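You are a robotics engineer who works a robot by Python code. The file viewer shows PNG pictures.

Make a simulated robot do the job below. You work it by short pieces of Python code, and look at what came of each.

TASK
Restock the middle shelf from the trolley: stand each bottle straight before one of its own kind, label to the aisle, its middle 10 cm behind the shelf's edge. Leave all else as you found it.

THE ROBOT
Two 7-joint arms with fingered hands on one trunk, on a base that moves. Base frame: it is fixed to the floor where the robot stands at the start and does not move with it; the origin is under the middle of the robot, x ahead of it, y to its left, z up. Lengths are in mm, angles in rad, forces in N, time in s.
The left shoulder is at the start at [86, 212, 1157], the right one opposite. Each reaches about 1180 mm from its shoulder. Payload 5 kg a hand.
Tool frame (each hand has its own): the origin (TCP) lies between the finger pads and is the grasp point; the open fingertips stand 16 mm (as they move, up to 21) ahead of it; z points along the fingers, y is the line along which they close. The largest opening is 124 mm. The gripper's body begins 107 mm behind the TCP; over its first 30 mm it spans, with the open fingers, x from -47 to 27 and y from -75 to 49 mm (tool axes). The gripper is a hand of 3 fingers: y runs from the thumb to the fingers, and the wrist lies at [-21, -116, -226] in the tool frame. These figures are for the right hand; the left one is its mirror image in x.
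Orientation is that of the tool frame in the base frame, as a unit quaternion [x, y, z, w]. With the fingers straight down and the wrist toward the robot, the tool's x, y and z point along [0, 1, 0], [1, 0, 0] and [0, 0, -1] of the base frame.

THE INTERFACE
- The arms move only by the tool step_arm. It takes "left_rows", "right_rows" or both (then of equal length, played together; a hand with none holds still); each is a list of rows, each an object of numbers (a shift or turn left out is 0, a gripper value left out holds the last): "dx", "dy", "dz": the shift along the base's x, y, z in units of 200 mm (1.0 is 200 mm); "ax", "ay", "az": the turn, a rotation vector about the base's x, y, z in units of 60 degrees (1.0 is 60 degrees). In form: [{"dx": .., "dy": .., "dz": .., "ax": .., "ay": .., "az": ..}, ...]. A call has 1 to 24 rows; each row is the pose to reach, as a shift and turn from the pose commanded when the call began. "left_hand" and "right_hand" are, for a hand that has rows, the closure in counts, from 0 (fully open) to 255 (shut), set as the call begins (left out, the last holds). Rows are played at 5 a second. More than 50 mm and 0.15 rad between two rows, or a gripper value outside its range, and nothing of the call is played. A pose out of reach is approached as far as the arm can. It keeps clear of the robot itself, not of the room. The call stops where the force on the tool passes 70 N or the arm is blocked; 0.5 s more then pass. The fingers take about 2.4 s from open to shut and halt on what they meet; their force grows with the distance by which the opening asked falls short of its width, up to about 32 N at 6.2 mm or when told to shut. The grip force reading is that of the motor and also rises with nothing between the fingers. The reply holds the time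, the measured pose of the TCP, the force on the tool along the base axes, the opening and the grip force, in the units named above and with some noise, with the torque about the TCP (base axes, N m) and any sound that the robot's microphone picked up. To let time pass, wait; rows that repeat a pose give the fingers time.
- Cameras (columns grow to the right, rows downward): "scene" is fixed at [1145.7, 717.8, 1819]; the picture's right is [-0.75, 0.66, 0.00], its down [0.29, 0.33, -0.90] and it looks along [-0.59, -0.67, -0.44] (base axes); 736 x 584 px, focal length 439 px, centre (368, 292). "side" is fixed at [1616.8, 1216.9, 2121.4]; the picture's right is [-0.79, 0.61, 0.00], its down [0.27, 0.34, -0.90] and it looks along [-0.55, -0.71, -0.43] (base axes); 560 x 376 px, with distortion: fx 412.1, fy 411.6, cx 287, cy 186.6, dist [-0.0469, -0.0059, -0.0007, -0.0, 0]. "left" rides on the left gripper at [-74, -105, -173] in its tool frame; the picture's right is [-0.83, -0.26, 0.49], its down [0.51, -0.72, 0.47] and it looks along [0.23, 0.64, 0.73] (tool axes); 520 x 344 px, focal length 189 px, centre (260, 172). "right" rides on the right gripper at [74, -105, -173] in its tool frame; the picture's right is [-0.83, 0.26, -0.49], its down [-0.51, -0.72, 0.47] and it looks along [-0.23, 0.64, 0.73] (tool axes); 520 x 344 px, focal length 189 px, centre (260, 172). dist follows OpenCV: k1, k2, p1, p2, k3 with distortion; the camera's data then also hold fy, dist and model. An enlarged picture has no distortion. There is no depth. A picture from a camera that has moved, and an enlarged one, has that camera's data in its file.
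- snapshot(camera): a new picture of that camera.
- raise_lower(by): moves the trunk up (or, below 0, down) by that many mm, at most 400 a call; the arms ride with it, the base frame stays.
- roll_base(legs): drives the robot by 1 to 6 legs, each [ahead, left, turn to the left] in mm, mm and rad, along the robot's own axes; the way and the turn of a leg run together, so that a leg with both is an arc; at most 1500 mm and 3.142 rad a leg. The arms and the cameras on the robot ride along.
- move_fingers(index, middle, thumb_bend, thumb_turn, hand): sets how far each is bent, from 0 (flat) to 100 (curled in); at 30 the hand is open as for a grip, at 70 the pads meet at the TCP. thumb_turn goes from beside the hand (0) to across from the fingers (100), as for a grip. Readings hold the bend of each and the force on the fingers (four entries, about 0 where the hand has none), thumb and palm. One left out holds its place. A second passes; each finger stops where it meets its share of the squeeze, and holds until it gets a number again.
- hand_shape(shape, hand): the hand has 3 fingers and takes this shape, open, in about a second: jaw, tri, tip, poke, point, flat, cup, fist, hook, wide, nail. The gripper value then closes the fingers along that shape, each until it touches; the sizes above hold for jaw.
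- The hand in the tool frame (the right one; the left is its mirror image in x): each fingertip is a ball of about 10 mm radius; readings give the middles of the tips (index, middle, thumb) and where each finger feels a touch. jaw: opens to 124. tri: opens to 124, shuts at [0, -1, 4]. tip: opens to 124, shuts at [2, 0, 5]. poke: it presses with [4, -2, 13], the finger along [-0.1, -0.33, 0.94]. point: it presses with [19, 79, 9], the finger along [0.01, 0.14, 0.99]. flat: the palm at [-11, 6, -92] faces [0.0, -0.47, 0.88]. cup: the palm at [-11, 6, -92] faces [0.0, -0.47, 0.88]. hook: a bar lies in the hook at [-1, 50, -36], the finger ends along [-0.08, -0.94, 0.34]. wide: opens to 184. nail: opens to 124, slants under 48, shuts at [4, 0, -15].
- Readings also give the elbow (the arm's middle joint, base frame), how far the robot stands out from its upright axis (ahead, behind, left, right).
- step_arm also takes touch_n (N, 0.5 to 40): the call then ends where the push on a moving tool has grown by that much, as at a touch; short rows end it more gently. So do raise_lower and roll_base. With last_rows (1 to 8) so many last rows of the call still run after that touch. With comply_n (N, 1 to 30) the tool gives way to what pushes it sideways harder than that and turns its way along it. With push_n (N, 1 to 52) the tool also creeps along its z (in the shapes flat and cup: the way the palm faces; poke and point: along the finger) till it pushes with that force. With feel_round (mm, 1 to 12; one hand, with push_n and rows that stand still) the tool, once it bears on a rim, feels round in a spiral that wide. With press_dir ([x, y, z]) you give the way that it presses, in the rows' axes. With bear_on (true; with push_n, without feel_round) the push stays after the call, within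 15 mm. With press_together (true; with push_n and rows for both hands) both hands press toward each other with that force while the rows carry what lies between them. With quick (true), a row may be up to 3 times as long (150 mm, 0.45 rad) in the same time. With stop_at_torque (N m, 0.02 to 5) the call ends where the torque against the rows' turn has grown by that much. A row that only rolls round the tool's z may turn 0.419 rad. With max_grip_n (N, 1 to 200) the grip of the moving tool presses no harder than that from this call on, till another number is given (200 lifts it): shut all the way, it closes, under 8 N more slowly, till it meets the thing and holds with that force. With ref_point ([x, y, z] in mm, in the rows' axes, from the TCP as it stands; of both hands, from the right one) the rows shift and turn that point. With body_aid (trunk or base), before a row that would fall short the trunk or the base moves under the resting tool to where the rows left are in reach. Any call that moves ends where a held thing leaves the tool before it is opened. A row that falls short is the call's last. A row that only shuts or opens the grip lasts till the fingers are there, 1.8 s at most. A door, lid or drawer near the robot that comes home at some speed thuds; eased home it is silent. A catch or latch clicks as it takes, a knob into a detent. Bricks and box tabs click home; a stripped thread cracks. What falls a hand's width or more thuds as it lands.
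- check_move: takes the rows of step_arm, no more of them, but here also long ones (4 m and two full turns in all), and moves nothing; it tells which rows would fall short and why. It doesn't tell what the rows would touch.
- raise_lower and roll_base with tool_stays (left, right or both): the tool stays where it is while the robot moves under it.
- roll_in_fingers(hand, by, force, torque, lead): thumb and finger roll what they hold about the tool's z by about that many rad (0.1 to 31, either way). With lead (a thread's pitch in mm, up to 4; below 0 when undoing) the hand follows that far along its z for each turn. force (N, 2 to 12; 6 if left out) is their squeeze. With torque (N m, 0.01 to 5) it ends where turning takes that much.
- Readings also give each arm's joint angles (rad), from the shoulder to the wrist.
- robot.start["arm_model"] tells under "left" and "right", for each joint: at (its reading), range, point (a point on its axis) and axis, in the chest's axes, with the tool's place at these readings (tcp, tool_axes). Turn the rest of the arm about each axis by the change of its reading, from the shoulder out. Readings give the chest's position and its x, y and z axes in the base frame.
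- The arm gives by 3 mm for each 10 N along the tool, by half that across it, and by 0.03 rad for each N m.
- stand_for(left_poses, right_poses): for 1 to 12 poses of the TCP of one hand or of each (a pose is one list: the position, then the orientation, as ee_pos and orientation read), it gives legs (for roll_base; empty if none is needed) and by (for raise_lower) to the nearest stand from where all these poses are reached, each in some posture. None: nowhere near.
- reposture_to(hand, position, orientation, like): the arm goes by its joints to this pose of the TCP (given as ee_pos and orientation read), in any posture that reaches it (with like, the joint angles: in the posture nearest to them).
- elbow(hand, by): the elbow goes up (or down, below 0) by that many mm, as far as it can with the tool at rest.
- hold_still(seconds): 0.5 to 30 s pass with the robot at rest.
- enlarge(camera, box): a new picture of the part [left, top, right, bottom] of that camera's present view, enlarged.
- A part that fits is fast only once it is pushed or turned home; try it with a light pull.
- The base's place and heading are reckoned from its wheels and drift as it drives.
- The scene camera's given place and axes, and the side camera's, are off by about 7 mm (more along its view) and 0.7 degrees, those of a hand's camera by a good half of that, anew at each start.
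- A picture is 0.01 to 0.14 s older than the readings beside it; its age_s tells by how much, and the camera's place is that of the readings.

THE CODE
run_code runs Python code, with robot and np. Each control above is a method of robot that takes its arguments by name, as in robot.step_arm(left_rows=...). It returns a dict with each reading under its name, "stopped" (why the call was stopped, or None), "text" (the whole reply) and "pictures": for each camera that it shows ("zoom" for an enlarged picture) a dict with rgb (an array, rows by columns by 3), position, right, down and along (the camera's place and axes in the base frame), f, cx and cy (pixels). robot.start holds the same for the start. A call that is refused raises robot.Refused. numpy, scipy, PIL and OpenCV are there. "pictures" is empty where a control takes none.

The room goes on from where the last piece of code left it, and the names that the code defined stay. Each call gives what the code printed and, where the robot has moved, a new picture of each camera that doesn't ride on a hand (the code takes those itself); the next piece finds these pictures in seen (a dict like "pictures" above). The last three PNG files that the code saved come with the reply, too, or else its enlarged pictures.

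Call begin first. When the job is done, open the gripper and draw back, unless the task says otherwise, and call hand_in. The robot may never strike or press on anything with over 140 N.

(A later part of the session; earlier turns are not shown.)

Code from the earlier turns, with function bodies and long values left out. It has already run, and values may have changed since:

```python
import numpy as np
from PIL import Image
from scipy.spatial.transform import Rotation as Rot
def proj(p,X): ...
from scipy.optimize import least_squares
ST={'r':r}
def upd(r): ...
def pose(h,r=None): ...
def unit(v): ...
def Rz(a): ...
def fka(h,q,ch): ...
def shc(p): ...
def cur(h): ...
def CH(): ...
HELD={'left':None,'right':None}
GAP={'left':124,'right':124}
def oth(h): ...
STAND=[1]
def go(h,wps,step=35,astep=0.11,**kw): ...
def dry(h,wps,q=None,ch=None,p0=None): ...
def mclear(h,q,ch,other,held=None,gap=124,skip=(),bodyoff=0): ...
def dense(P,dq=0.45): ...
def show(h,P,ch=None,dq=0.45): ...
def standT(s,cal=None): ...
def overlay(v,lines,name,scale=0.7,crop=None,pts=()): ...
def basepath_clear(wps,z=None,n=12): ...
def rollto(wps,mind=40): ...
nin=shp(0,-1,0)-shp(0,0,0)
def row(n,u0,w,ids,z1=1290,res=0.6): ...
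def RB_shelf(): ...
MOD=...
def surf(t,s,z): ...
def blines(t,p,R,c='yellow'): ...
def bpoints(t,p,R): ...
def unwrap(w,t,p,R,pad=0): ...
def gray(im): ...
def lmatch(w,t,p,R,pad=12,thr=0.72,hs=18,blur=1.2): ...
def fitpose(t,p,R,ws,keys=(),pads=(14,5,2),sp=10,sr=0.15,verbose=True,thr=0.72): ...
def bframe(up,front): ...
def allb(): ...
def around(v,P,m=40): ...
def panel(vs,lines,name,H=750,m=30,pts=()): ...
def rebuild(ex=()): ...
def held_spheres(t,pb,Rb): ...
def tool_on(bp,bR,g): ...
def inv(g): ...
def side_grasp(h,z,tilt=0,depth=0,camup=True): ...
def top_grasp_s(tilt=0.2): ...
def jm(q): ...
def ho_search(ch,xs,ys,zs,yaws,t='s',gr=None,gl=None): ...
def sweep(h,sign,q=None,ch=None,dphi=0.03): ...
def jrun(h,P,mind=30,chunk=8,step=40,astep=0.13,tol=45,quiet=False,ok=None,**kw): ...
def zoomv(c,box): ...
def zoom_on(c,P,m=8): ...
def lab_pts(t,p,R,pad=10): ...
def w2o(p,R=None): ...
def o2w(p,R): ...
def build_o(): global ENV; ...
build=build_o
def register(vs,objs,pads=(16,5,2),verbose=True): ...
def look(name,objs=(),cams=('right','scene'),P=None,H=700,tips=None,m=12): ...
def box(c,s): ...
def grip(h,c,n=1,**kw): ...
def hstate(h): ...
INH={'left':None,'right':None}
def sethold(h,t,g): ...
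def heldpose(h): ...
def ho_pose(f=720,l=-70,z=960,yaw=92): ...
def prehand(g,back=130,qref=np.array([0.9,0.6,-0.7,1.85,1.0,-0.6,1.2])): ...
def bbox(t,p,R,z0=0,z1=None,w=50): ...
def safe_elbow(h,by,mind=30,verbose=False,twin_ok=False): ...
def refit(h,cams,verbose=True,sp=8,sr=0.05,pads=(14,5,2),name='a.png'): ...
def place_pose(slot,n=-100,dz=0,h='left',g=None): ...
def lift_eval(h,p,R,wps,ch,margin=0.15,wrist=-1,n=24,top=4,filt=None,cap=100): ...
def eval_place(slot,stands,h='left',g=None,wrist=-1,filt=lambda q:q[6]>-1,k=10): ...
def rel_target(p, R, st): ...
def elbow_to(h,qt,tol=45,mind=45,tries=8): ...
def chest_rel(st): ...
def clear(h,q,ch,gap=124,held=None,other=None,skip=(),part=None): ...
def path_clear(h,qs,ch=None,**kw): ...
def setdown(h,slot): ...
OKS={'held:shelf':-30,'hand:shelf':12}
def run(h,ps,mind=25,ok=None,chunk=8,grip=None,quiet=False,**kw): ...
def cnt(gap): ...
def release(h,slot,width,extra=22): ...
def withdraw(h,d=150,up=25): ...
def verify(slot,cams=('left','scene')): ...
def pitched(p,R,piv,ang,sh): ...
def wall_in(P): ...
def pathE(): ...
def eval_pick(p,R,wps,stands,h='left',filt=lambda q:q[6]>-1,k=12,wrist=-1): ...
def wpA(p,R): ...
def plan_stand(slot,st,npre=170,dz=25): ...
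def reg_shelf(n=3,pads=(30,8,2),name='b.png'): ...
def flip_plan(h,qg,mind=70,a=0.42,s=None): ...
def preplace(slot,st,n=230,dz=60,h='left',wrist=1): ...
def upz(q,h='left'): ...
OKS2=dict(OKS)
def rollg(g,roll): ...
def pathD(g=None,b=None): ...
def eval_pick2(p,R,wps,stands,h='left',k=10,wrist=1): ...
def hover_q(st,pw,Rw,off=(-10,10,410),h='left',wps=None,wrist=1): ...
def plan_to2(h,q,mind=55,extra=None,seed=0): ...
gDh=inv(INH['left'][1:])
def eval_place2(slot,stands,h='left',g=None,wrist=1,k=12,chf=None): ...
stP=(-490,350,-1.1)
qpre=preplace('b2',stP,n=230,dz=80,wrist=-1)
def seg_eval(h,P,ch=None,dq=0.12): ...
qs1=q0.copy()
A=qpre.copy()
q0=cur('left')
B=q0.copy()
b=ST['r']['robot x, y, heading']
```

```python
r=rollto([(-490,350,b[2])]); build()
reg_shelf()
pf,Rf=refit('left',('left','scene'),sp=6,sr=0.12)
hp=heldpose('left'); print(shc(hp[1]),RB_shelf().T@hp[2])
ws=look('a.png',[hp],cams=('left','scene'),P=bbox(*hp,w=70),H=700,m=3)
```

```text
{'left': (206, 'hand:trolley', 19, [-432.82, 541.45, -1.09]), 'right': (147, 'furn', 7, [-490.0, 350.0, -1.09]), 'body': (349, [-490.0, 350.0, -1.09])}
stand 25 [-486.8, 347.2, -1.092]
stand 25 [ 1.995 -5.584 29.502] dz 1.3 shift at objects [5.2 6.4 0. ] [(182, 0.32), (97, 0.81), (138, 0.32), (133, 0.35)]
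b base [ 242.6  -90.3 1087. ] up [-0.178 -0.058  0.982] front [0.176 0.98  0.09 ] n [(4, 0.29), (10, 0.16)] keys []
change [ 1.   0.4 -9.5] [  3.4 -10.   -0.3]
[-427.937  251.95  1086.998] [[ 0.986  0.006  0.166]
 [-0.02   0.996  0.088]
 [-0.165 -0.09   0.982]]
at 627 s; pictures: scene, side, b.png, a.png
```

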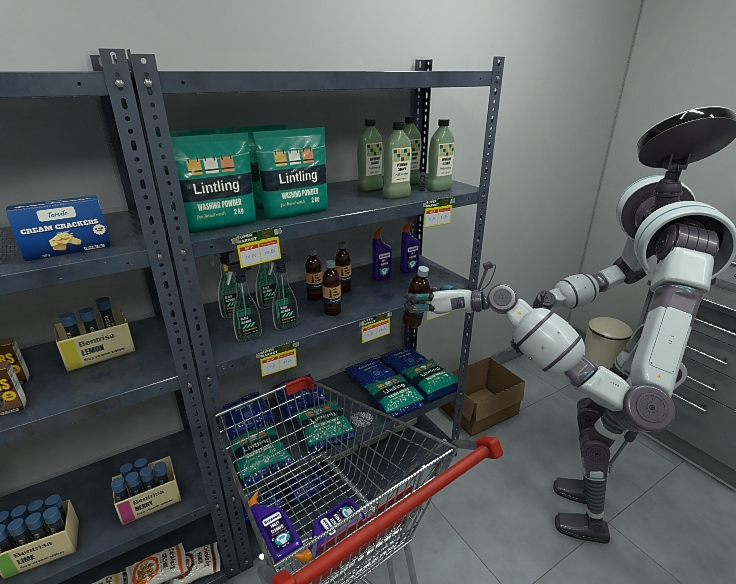

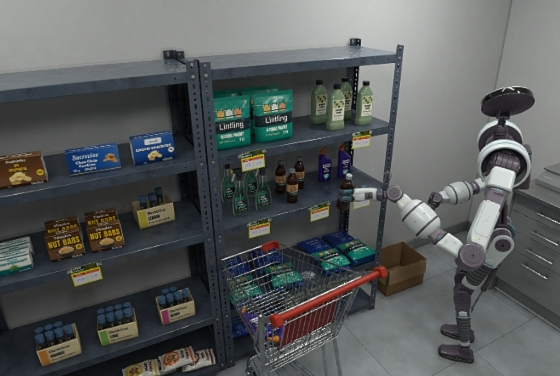

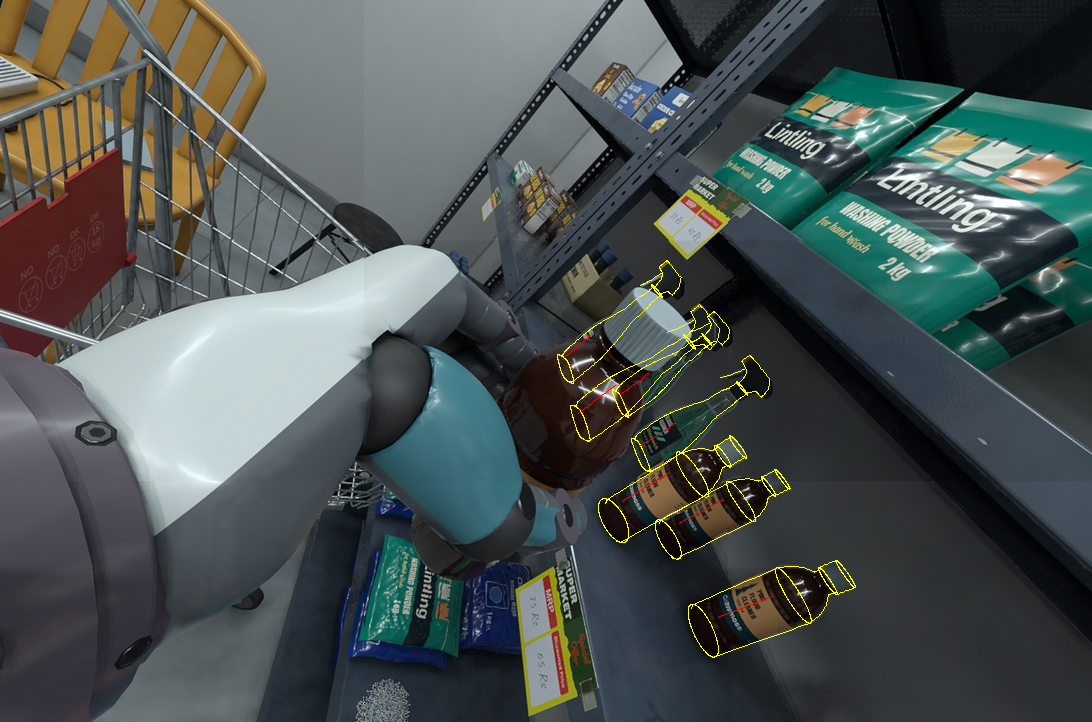

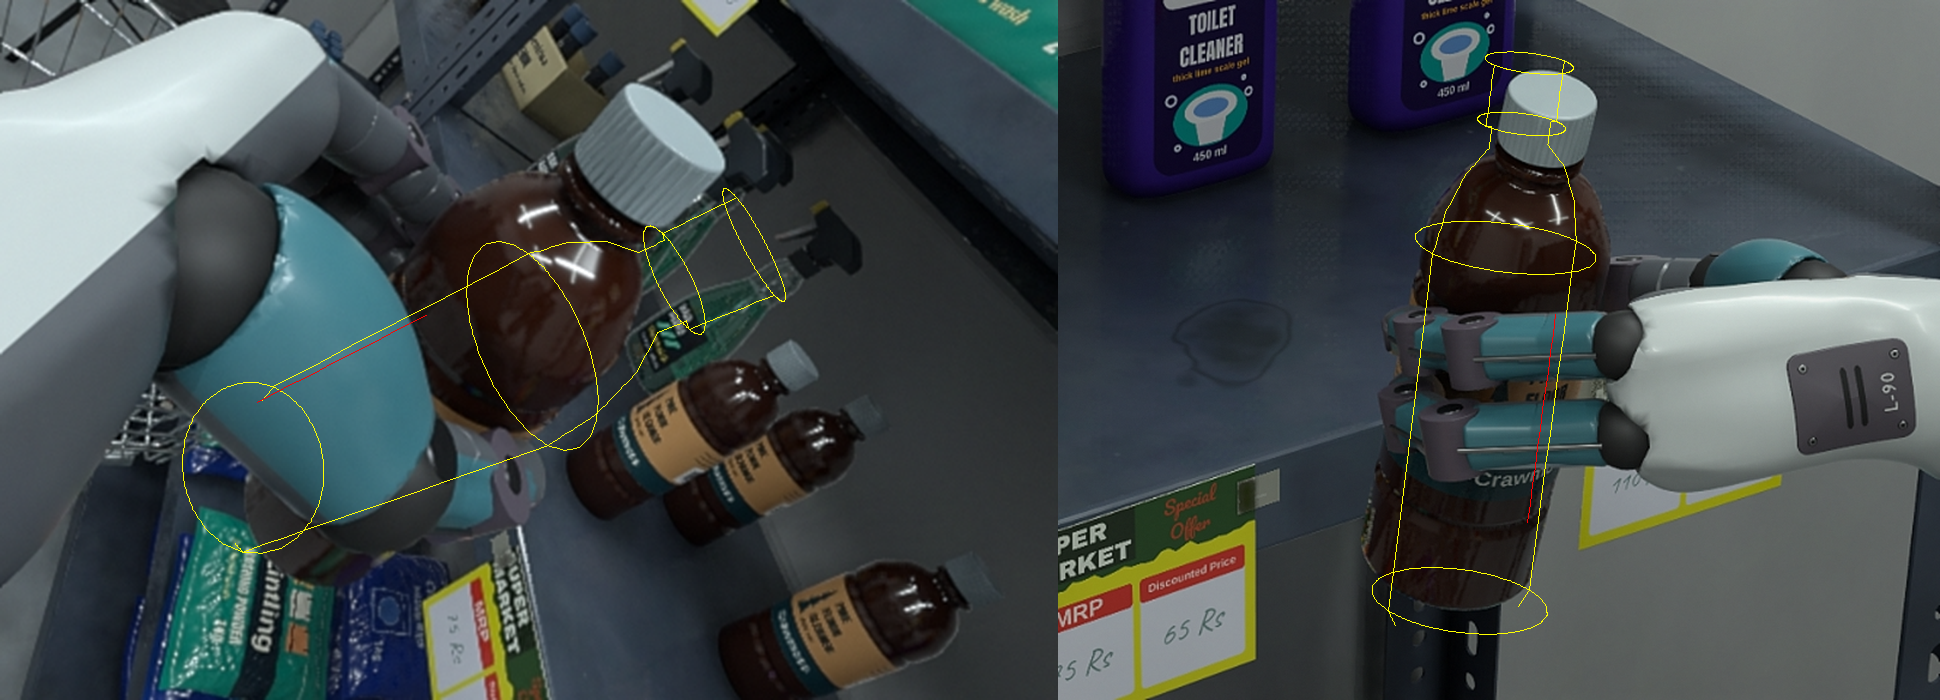

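```python
wl,wsn=ws; sl=wl['rgb'].shape[0]/700; ss=wsn['rgb'].shape[0]/700; W0=round(wl['rgb'].shape[1]/sl)
ul=np.array([676,129])*sl; us=np.array([1553-W0,94])*ss
def ray(w,u): return w['position'],unit(w['along']*w['f']+w['right']*(u[0]-w['cx'])+w['down']*(u[1]-w['cy']))
def tri(rs):
    A=sum(np.eye(3)-np.outer(d,d) for o,d in rs); b=sum((np.eye(3)-np.outer(d,d))@o for o,d in rs); x=np.linalg.solve(A,b); return x,[np.linalg.norm(np.cross(x-o,d)).round(1) for o,d in rs]
top,e=tri([ray(wl,ul),ray(wsn,us)]); print(top,e)
pt,Rt=o2w(*pose('left')); print('top in tool',Rt.T@(top-pt))
gp=pt+Rt@np.array([0,-0.5,0]); up=unit(top-gp); fr=-(tool_on(pt,Rt,inv(gDh))[1][:,1]); fr=unit(fr-up*(fr@up))
R0=np.stack([np.cross(-fr,up),-fr,up],1); p0=top-up*207
wz=[zoom_on(c,lab_pts('b',p0,R0,pad=15),3) for c in ('left','scene')]
pf,Rf=fitpose('b',p0,R0,wz,keys=[(wl,(0,0,207),ul),(wsn,(0,0,207),us)],sp=3,sr=0.05)
print('init',p0,up,np.degrees(np.arccos(up[2])))
ws=look('a.png',[('b',p0,R0)],cams=('left','scene'),P=bbox('b',p0,R0,w=70),H=700,m=3)
ws=look('c.png',[('b',pf,Rf)],cams=('left','scene'),P=bbox('b',p0,R0,w=70),H=700,m=3)
```

```text
[ 226.635  -72.951 1294.758] [np.float64(0.6), np.float64(0.6)]
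top in tool [-86.742  -1.944 -46.857]
b base [ 228.4 -123.9 1094.2] up [-0.009  0.247  0.969] front [ 0.186  0.953 -0.241] n [] keys [[-0.5, 0.1], [-0.0, -0.6]]
init [ 228.347 -123.934 1094.142] [-0.008  0.246  0.969] 14.266825997950487
at 627 s; pictures: a.png, c.png
```

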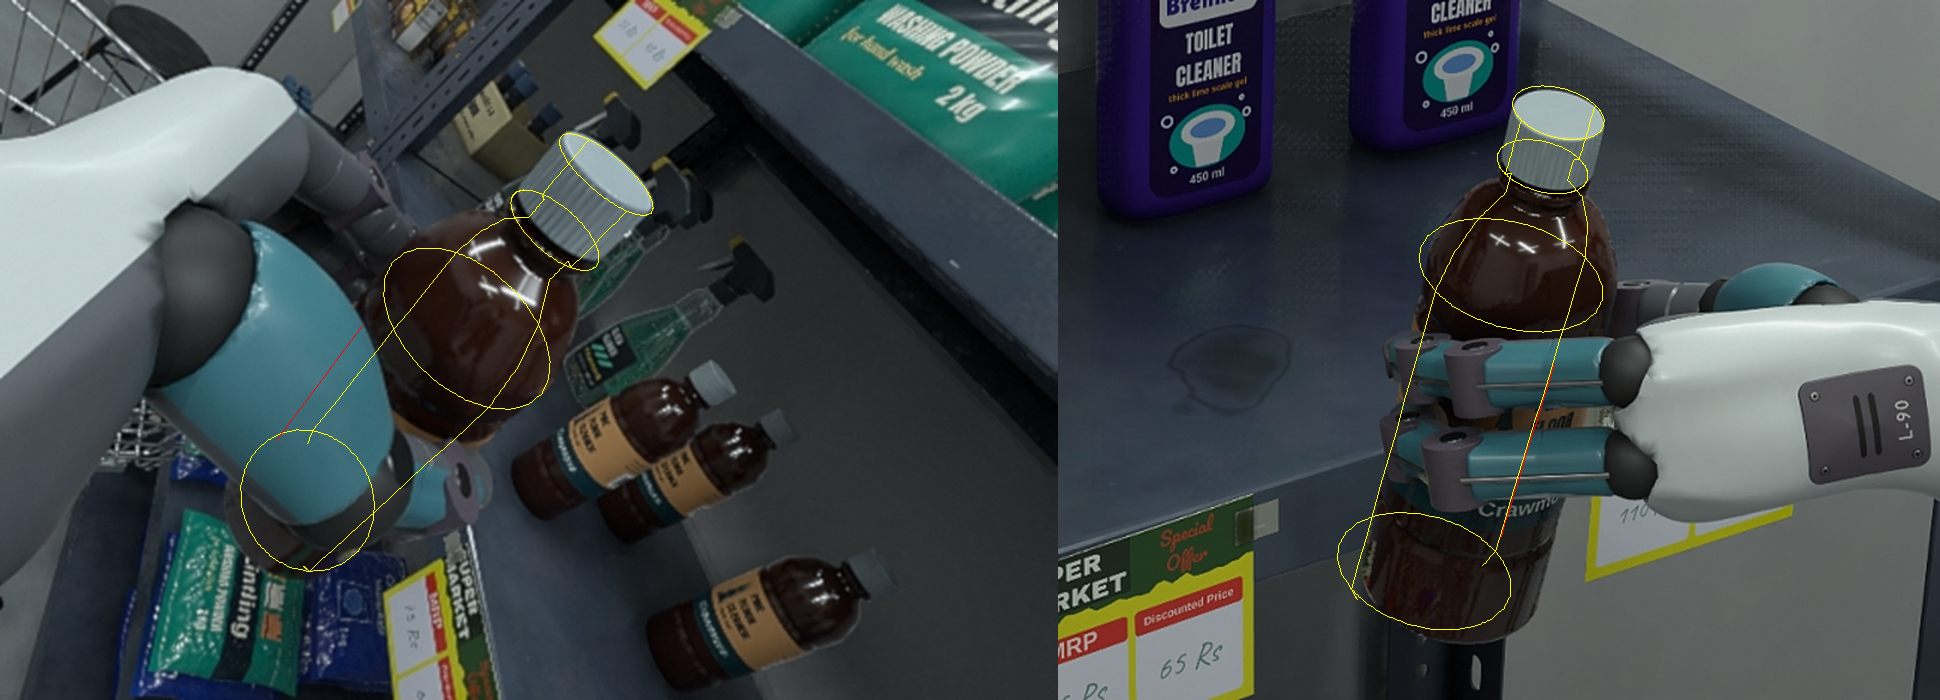

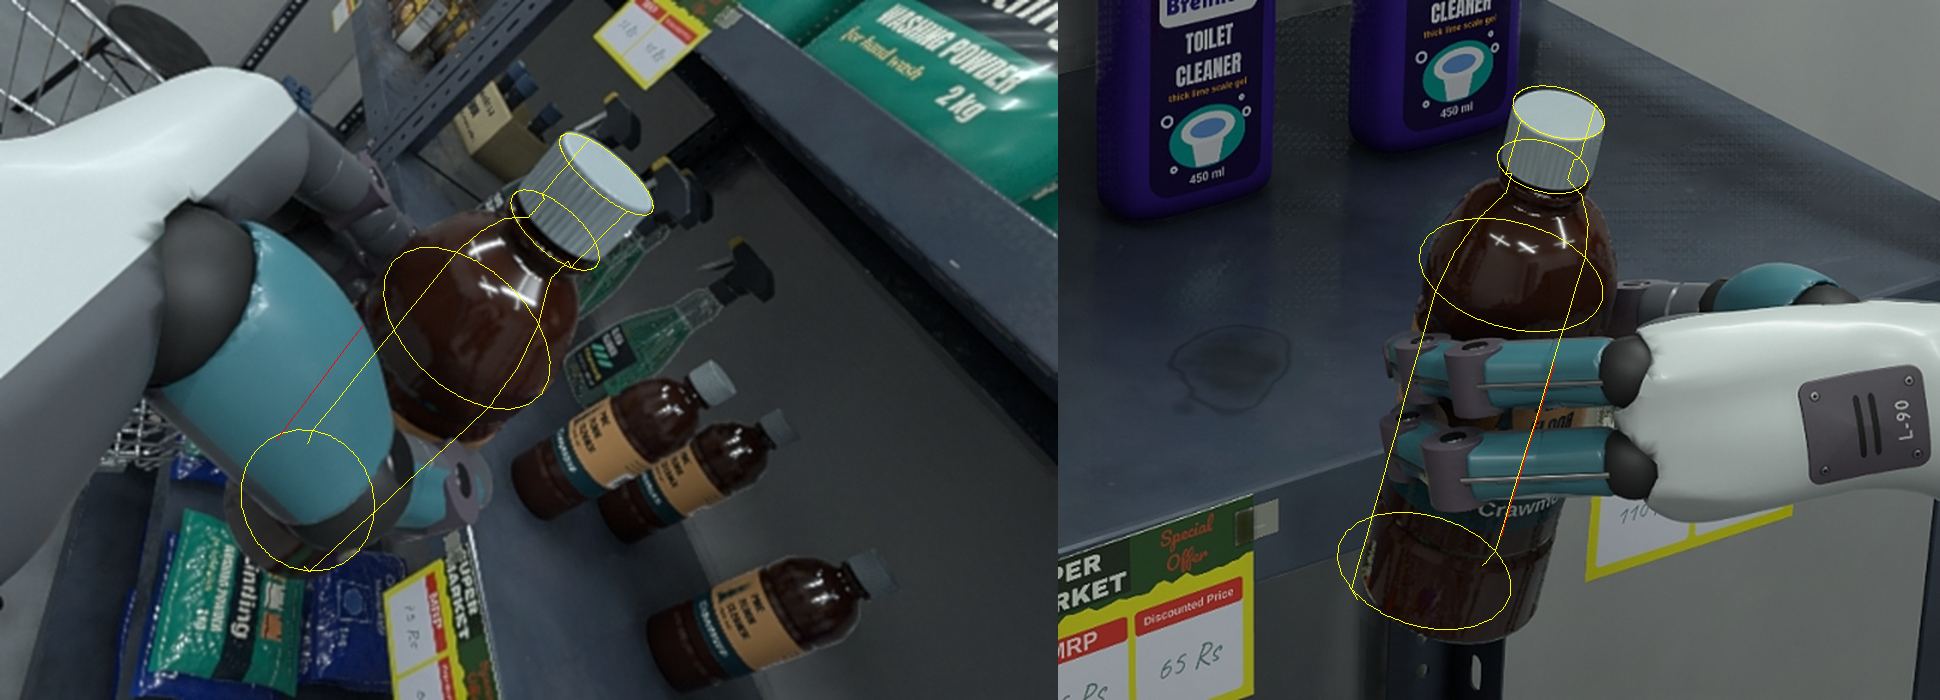

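```python
import cv2
def rev_sil(w,p,R,zs,t='b'):
    S=np.array(MOD[t]['sec'],float); out=[]
    for z in zs:
        r=np.interp(z,S[:,0],S[:,2]); c=p+R[:,2]*z; v=w['position']-c; vp=v-R[:,2]*(v@R[:,2]); d=np.linalg.norm(vp); e1=vp/d; e2=np.cross(R[:,2],e1); a=np.arccos(r/d)
        for s in (1,-1):
            n=e1*np.cos(a)+s*e2*np.sin(a); out.append((z,s,c+r*n,n))
    return out
def brown_edges(w,p,R,rng=14):
    im=cv2.GaussianBlur(w['rgb'].astype(np.float32),(0,0),0.8); br=(im[...,0]-0.5*(im[...,1]+im[...,2]))/(im.sum(2)/3+8); E=[]
    from scipy.ndimage import map_coordinates
    for z,s,P,n in rev_sil(w,p,R,list(range(10,60,4))+list(range(118,142,3))):
        ts=np.arange(-rng-4,rng+4,0.25); U=proj(w,P+ts[:,None]*n)
        if U.min()<1 or U[:,0].max()>im.shape[1]-2 or U[:,1].max()>im.shape[0]-2: continue
        v=map_coordinates(br,[U[:,1],U[:,0]],order=1); k=12
        g=np.array([v[i-k:i].mean()-v[i:i+k].mean() for i in range(k,len(v)-k)]); i=g.argmax()
        if g[i]>0.15 and v[i+k+2:i+2*k].mean()<0.08: E.append((z,s,U[i+k]))
    return E
def fit_rev(p,R,ws,keys,rngs=(14,6,3)):
    for rng in rngs:
        Es=[(w,brown_edges(w,p,R,rng)) for w in ws]
        def mk(x): Q=Rot.from_rotvec(R[:,0]*x[3]+R[:,1]*x[4]).as_matrix(); return p+x[:3],Q@R
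        def res(x):
            pn,Rn=mk(x); o=[]
            for w,E in Es:
                for z,s,u in E:
                    c,d=ray(w,u); o.append(abs((c-pn)@unit(np.cross(d,Rn[:,2])))-32)
            for w,a,u in keys:
                Pw=Rn@np.array(a,float)+pn; o+=list(3*(proj(w,Pw)[0]-u)*((Pw-w['position'])@w['along'])/w['f'])
            return np.array(o)
        s=least_squares(res,np.zeros(5),loss='cauchy',f_scale=1.0,x_scale=[1,1,1,.01,.01]); p,R=mk(s.x)
    print('base',p.round(1),'up',R[:,2],'n',[len(E) for w,E in Es],'res',np.round(np.percentile(np.abs(res(s.x)),[50,80,95]),2)); return p,R,Es
up=unit([-0.03,0.18,0.98]); fr2=unit(fr-up*(fr@up)); R1=np.stack([np.cross(-fr2,up),-fr2,up],1); p1=top-up*207
pf,Rf,Es=fit_rev(p1,R1,ws,[(wl,(0,0,207),ul),(wsn,(0,0,207),us)])
ims=[]
for w,E in Es:
    sc=700/w['rgb'].shape[0]; im=np.array(overlay(w,blines('b',pf,Rf),None,sc))
    for z,s,u in E: cv2.circle(im,tuple(int(a) for a in u*sc),2,(0,255,255),-1)
    ims.append(im[:700])
Image.fromarray(np.hstack(ims)).save('a.png')
print(Rt.T@(pf+Rf[:,2]*106-pt),Rt.T@Rf[:,2])
```

```text
base [ 223.8 -114.9 1091.9] up [0.016 0.205 0.979] n [23, 23] res [0.98 3.03 3.9 ]
[ 4.477 -2.661 -3.014] [-0.899  0.01  -0.438]
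at 627 s; pictures: a.png
```

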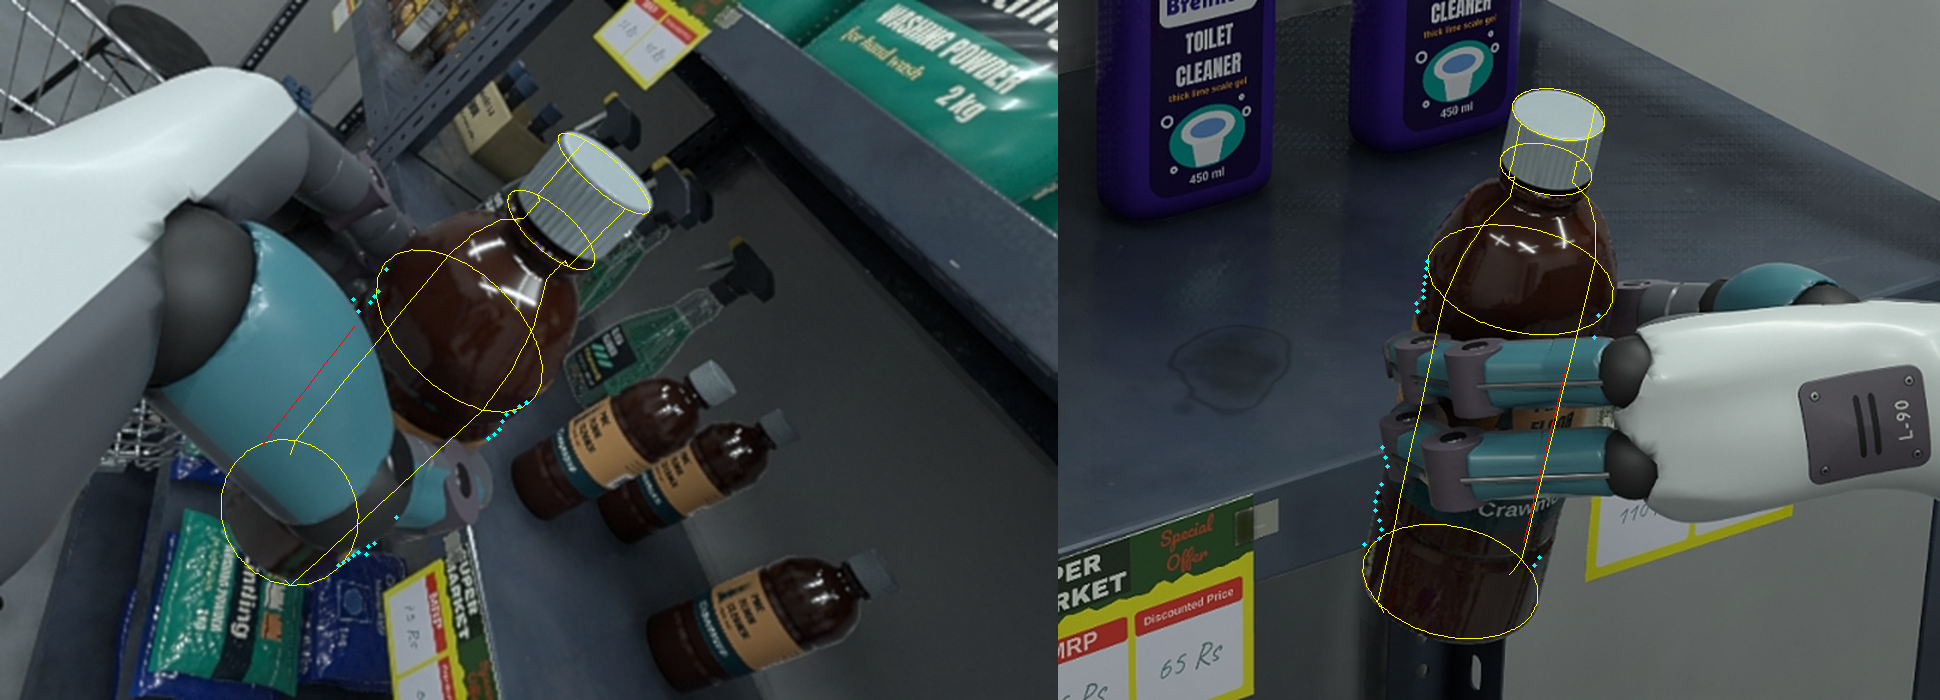

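```python
sethold('left','b',tool_on(*inv(o2w(*pose('left'))),(pf,Rf)))
pA=w2o(*place_pose('b2',130,30)); pC=w2o(*place_pose('b2',-100,12))
dry('left',[pA,pC])
r=go('left',[pA],step=20,astep=0.05,chunk=5,ok=OKS); hstate('left')
hp=heldpose('left')
ws=look('a.png',[hp],cams=('left','scene'),P=bbox(*hp,w=70),H=700,m=3)
wz=[zoom_on(c,lab_pts(*hp,pad=15),3) for c in ('left','scene')]
for yaw in (-0.2,0,0.2): fitpose('b',hp[1],hp[2]@Rz(yaw),wz,sp=2,sr=0.1,thr=0.6)
print(hp)
```

```text
err 0.000 q [ 0.945  0.291 -0.465  1.349 -0.117 -0.927  1.951] E [ -23.  182. 1068.] {'shelf': (133, 13, 10), 'hand:shelf': (69, 20, 10), 'held:shelf': (-1, 35, 10), 'hand:stock': (93, 22, 10), 'held:stock': (76, 35, 10), 'hand:placed': (42, 28, 10), 'held:placed': (57, 35, 10)}
pred err 0.000 q [ 0.602  0.641 -0.274  1.889  0.111 -1.053  1.923] E [  45.  389. 1036.] {'held:shelf': (103, 35, 6)}
t 629.2 stopped None base [-486.9, 347.2, -1.092] chest [-490.6, 355.3, 1373.8] pitch 4.2
  left p [187.3, -224.0, 1146.2] q [0.615, 0.584, -0.378, 0.372] F [0.1, -0.6, -4.1] T [-0.04, 0.01, -0.03] gap 51.2 ff [18.8, 10.1, 0.0, 0.1, 30.5, 0.0]
     j [0.592, 0.635, -0.258, 1.888, 0.108, -1.045, 1.913] elbow [39.8, 392.5, 1033.8]
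  >> left_touch: [[-7.3, 30.9, 1.7], [16.2, 31.0, 5.4], [-0.5, -31.0, 2.7]]
left gap 51.2 grasp 32.0 ff [18.8, 10.1, 0.0, 0.1, 30.5, 0.0] tips [[-7.6, 36.1, 4.9], [16.2, 37.0, 4.5], [-0.9, -39.0, 2.1]] touch [[-7.3, 30.9, 1.7], [16.2, 31.0, 5.4], [-0.5, -31.0, 2.7]] F [0.1, -0.6, -4.1] T [-0.04, 0.01, -0.03] stopped None
b base [ 203.1 -204.9 1038. ] up [-0.001  0.003  1.   ] front [ 0.115  0.993 -0.003] n [(64, 0.11)] keys []
b base [ 203. -205. 1038.] up [-0.     0.005  1.   ] front [ 0.116  0.993 -0.004] n [(64, 0.11)] keys []
b base [ 203.2 -205.  1037.9] up [-0.003  0.003  1.   ] front [ 0.114  0.993 -0.003] n [(64, 0.12)] keys []
('b', array([ 203.882, -204.789, 1037.454]), array([[-0.986, -0.168, -0.006],
       [ 0.168, -0.986,  0.   ],
       [-0.006, -0.001,  1.   ]]))
at 629 s; pictures: scene, side, a.png
```

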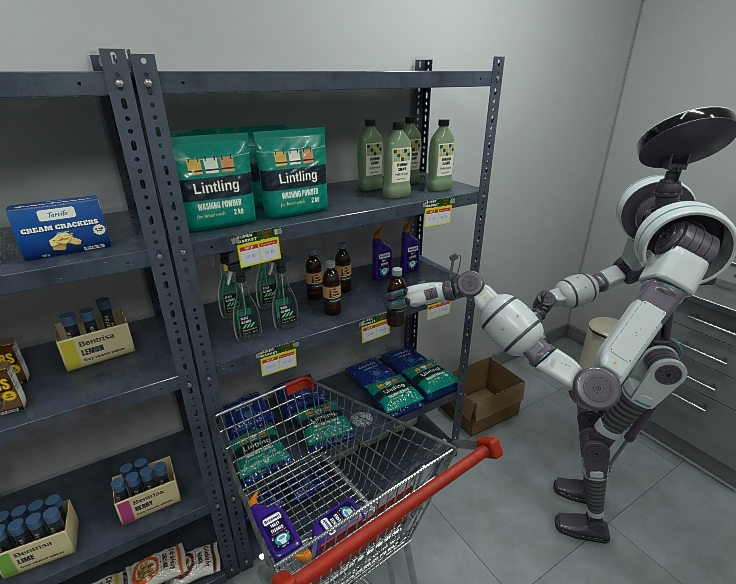

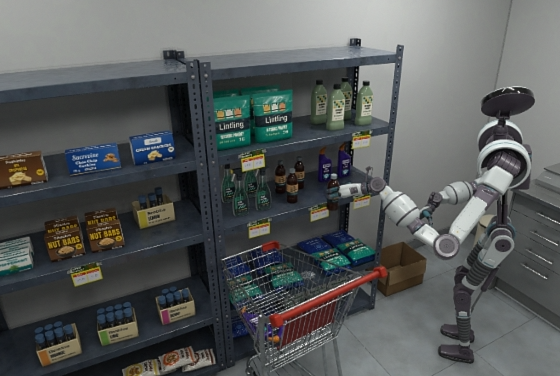

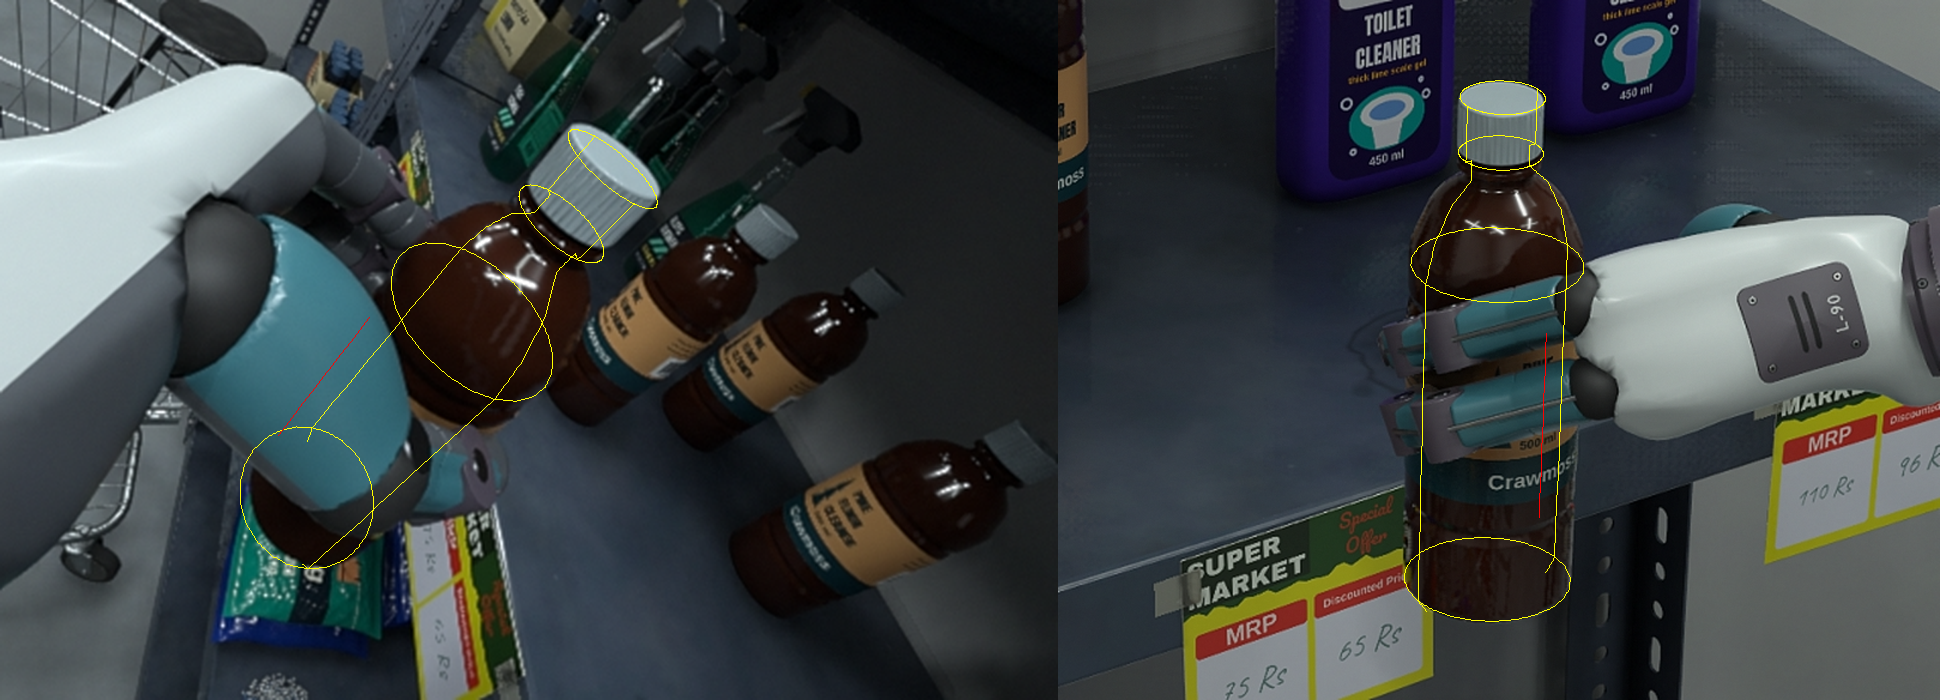

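```python
pf,Rf=fitpose('b',hp[1],hp[2],wz,sp=1.5,sr=0.03,thr=0.6)
sethold('left','b',tool_on(*inv(o2w(*pose('left'))),(pf,Rf)))
pB=w2o(*place_pose('b2',45,12)); pC=w2o(*place_pose('b2',-100,11))
r=go('left',[pB],step=20,ok=OKS,quiet=True)
r=go('left',[pC],step=12,ok=OKS,touch_n=3); assert not r['stopped']
hp=heldpose('left')
ws=look('a.png',[hp],cams=('left','scene'),P=bbox(*hp,w=70),H=700,m=3)
wz=[zoom_on(c,lab_pts(*hp,pad=15),3) for c in ('left','scene')]
pf,Rf=fitpose('b',hp[1],hp[2],wz,sp=1.5,sr=0.02,thr=0.6); print(shc(hp[1]),shc(pf),RB_shelf().T@Rf)
```

```text
b base [ 202.9 -205.  1038. ] up [0.    0.004 1.   ] front [ 0.117  0.993 -0.004] n [(64, 0.12)] keys []
pred err 0.001 q [ 0.944  0.303 -0.459  1.342 -0.055 -0.885  1.888] E [ -19.  187. 1069.] {'shelf': (141, 13, 11), 'hand:shelf': (74, 20, 11), 'held:shelf': (-2, 35, 4), 'hand:stock': (95, 22, 11), 'held:stock': (76, 35, 11), 'hand:placed': (39, 29, 11), 'held:placed': (57, 35, 11)}
t 637.7 stopped None base [-486.9, 347.1, -1.092] chest [-491.2, 355.8, 1373.9] pitch 4.2
  left p [138.4, -452.4, 1131.3] q [0.631, 0.568, -0.386, 0.361] F [0.2, -0.4, -4.7] T [-0.02, -0.02, -0.03] gap 51.1 ff [18.0, 11.4, 0.0, 0.0, 30.7, 0.0]
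     j [0.946, 0.311, -0.464, 1.351, -0.054, -0.892, 1.895] elbow [-18.1, 186.4, 1068.3]
  >> left_touch: [[-7.8, 31.0, 2.1], [16.2, 31.4, 5.5], [-0.3, -30.2, 3.3]]
b base [ 160.8 -436.5 1022.4] up [-0.001  0.032  0.999] front [ 0.178  0.984 -0.032] n [(76, 0.1)] keys []
[-449.213 -100.703 1023.093] [-449.212 -103.154 1022.371] [[ 1.     0.007  0.007]
 [-0.007  0.999 -0.032]
 [-0.007  0.032  0.999]]
at 638 s; pictures: scene, side, a.png
```

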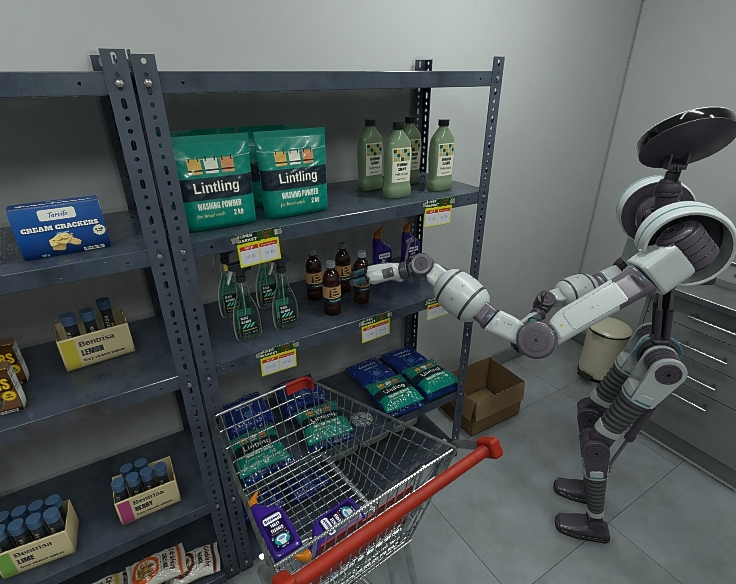

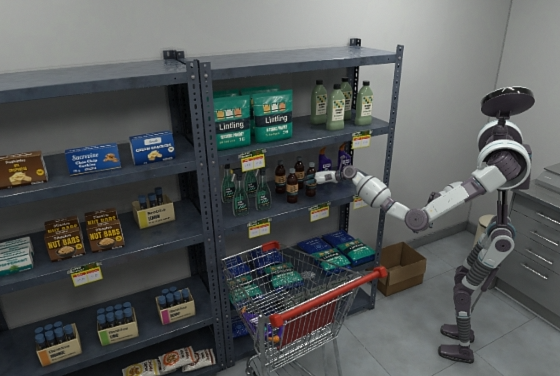

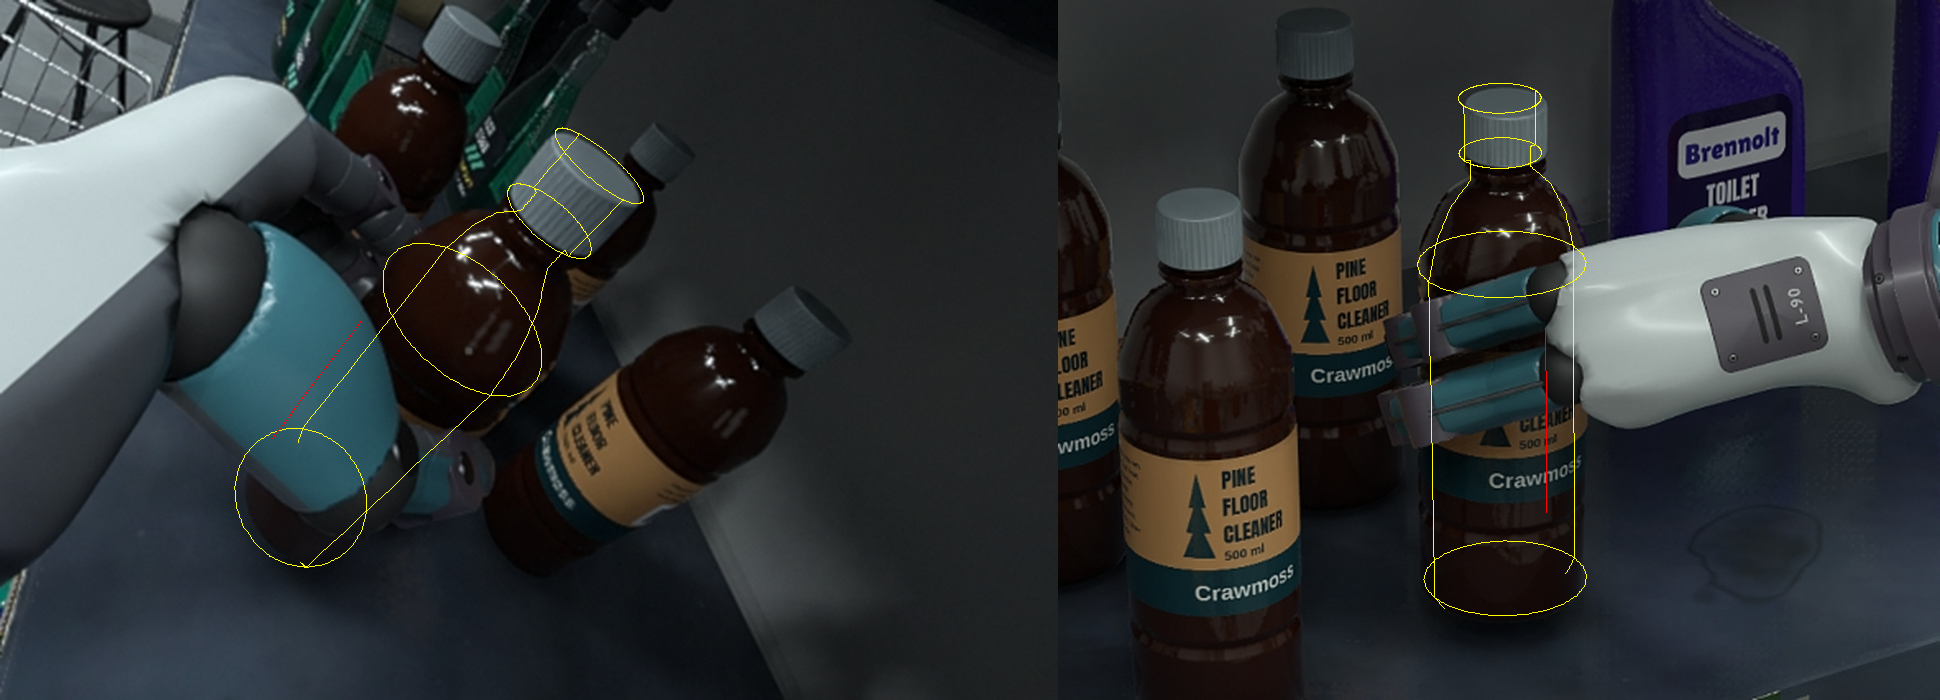

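```python
sethold('left','b',tool_on(*inv(o2w(*pose('left'))),(pf,Rf)))
r=setdown('left','b2')
p,R=pose('left')
if r['left_mean force'][2]<-1.8:
    r=go('left',[(p+[0,0,-1.0],R)],step=0.5,ok=OKS,quiet=True,touch_n=4)
    r=upd(robot.hold_still(seconds=0.6)); print(r['left_mean force'])
hp=heldpose('left')
ws=look('a.png',[hp],cams=('left','scene'),P=bbox(*hp,w=70),H=700,m=3)
```

```text
TOUCH at [140.9, -451.5, 1116.4] F [1.3, 0.4, -0.8] stopped in row 9 (le of 14 rows left 0
mean force [1.07, 0.29, -1.04] T [0.01, -0.02, -0.01] bottle [-446.5  -98.1 1007.7] up [-0.011 -0.002  1.   ]
at 642 s; pictures: scene, side, a.png
```

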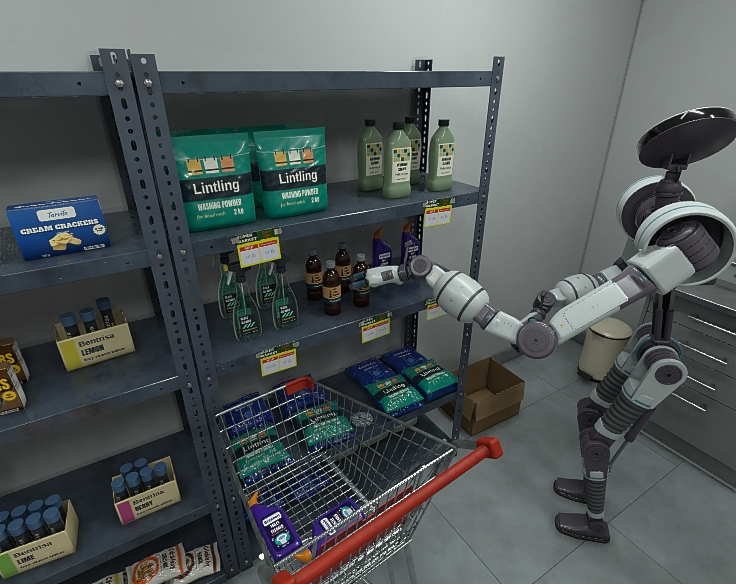

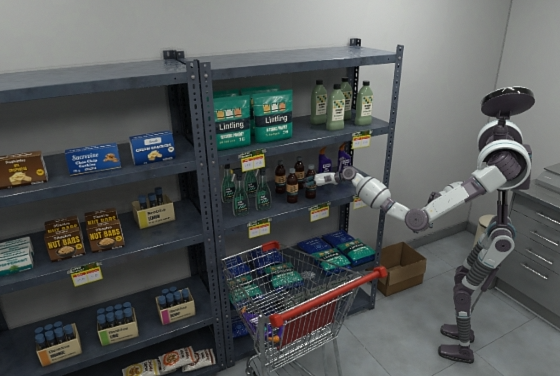

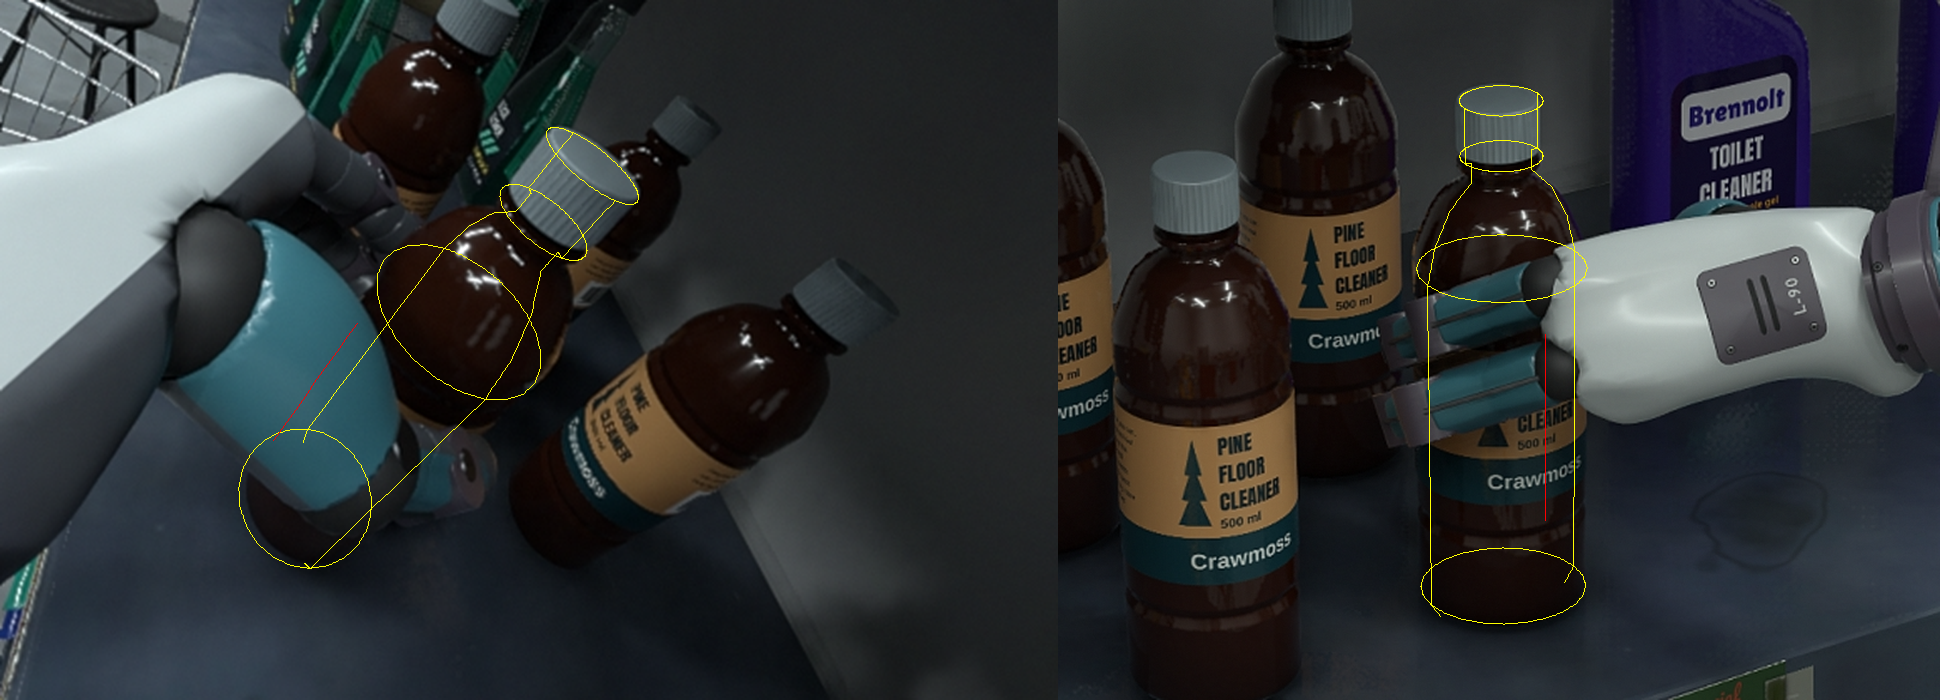

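```python
def let_go(slot,width,extra=26,h='left'):
    release(h,slot,width,extra=extra)
    p,R=pose(h); Q,t=standT(STAND[0]); o=-Q.T@nin; o2=unit(-R[:,2]*[1,1,0])
    r=go(h,[(p+o2*50+[0,0,3],R)],step=8,ok=OKS2,touch_n=2.5,quiet=True); assert not r['stopped']
    r=go(h,[(p+o2*50+o*120+[0,0,25],R)],step=20,chunk=4,ok=OKS2,mind=30)
    verify(slot)
let_go('b2',60,30)
```

```text
left gap 56.2 grasp 17.4 ff [11.7, 7.2, 0.0, 0.0, 17.8, 0.1] tips [[-8.1, 37.5, 5.3], [16.0, 38.9, 4.4], [-1.0, -38.0, 2.5]] touch [[-7.4, 31.9, 2.3], [15.6, 31.7, 4.9], [-0.5, -29.3, 3.4]] F [0.6, -0.5, 0.0] T [0.02, 0.01, -0.01] stopped None
left gap 90.2 grasp 0.1 ff [0.0, 0.1, 0.1, 0.0, 0.0, 0.0] tips [[-7.9, 53.6, 4.8], [15.7, 55.2, 4.8], [0.5, -55.5, 4.3]] touch None F [1.0, 0.2, -0.8] T [-0.02, 0.0, 0.01] stopped None
pred err 0.000 q [ 0.705  0.562 -0.338  1.775  0.113 -1.039  1.841] E [  35.  334. 1038.] {'hand:shelf': (88, 31, 0), 'hand:placed': (52, 27, 0)}
t 650.8 stopped None base [-486.9, 347.2, -1.092] chest [-491.9, 356.0, 1374.2] pitch 4.2
  left p [168.9, -282.8, 1142.8] q [0.638, 0.574, -0.375, 0.35] F [-0.2, 0.0, 0.3] T [0.02, -0.01, -0.01] gap 90.2 ff [0.0, 0.0, 0.0, 0.0, 0.0, 0.0]
     j [0.709, 0.571, -0.342, 1.777, 0.12, -1.047, 1.848] elbow [38.9, 336.1, 1038.2]
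b base [ 165.3 -431.  1009.9] up [-0.004 -0.004  1.   ] front [0.174 0.985 0.004] n [(130, 0.54), (142, 0.21)] keys []
b2 lateral 2.9 depth 97.3 base z 1009.9 tilt 0.3 yaw -0.1
at 651 s; pictures: scene, side, a.png
```

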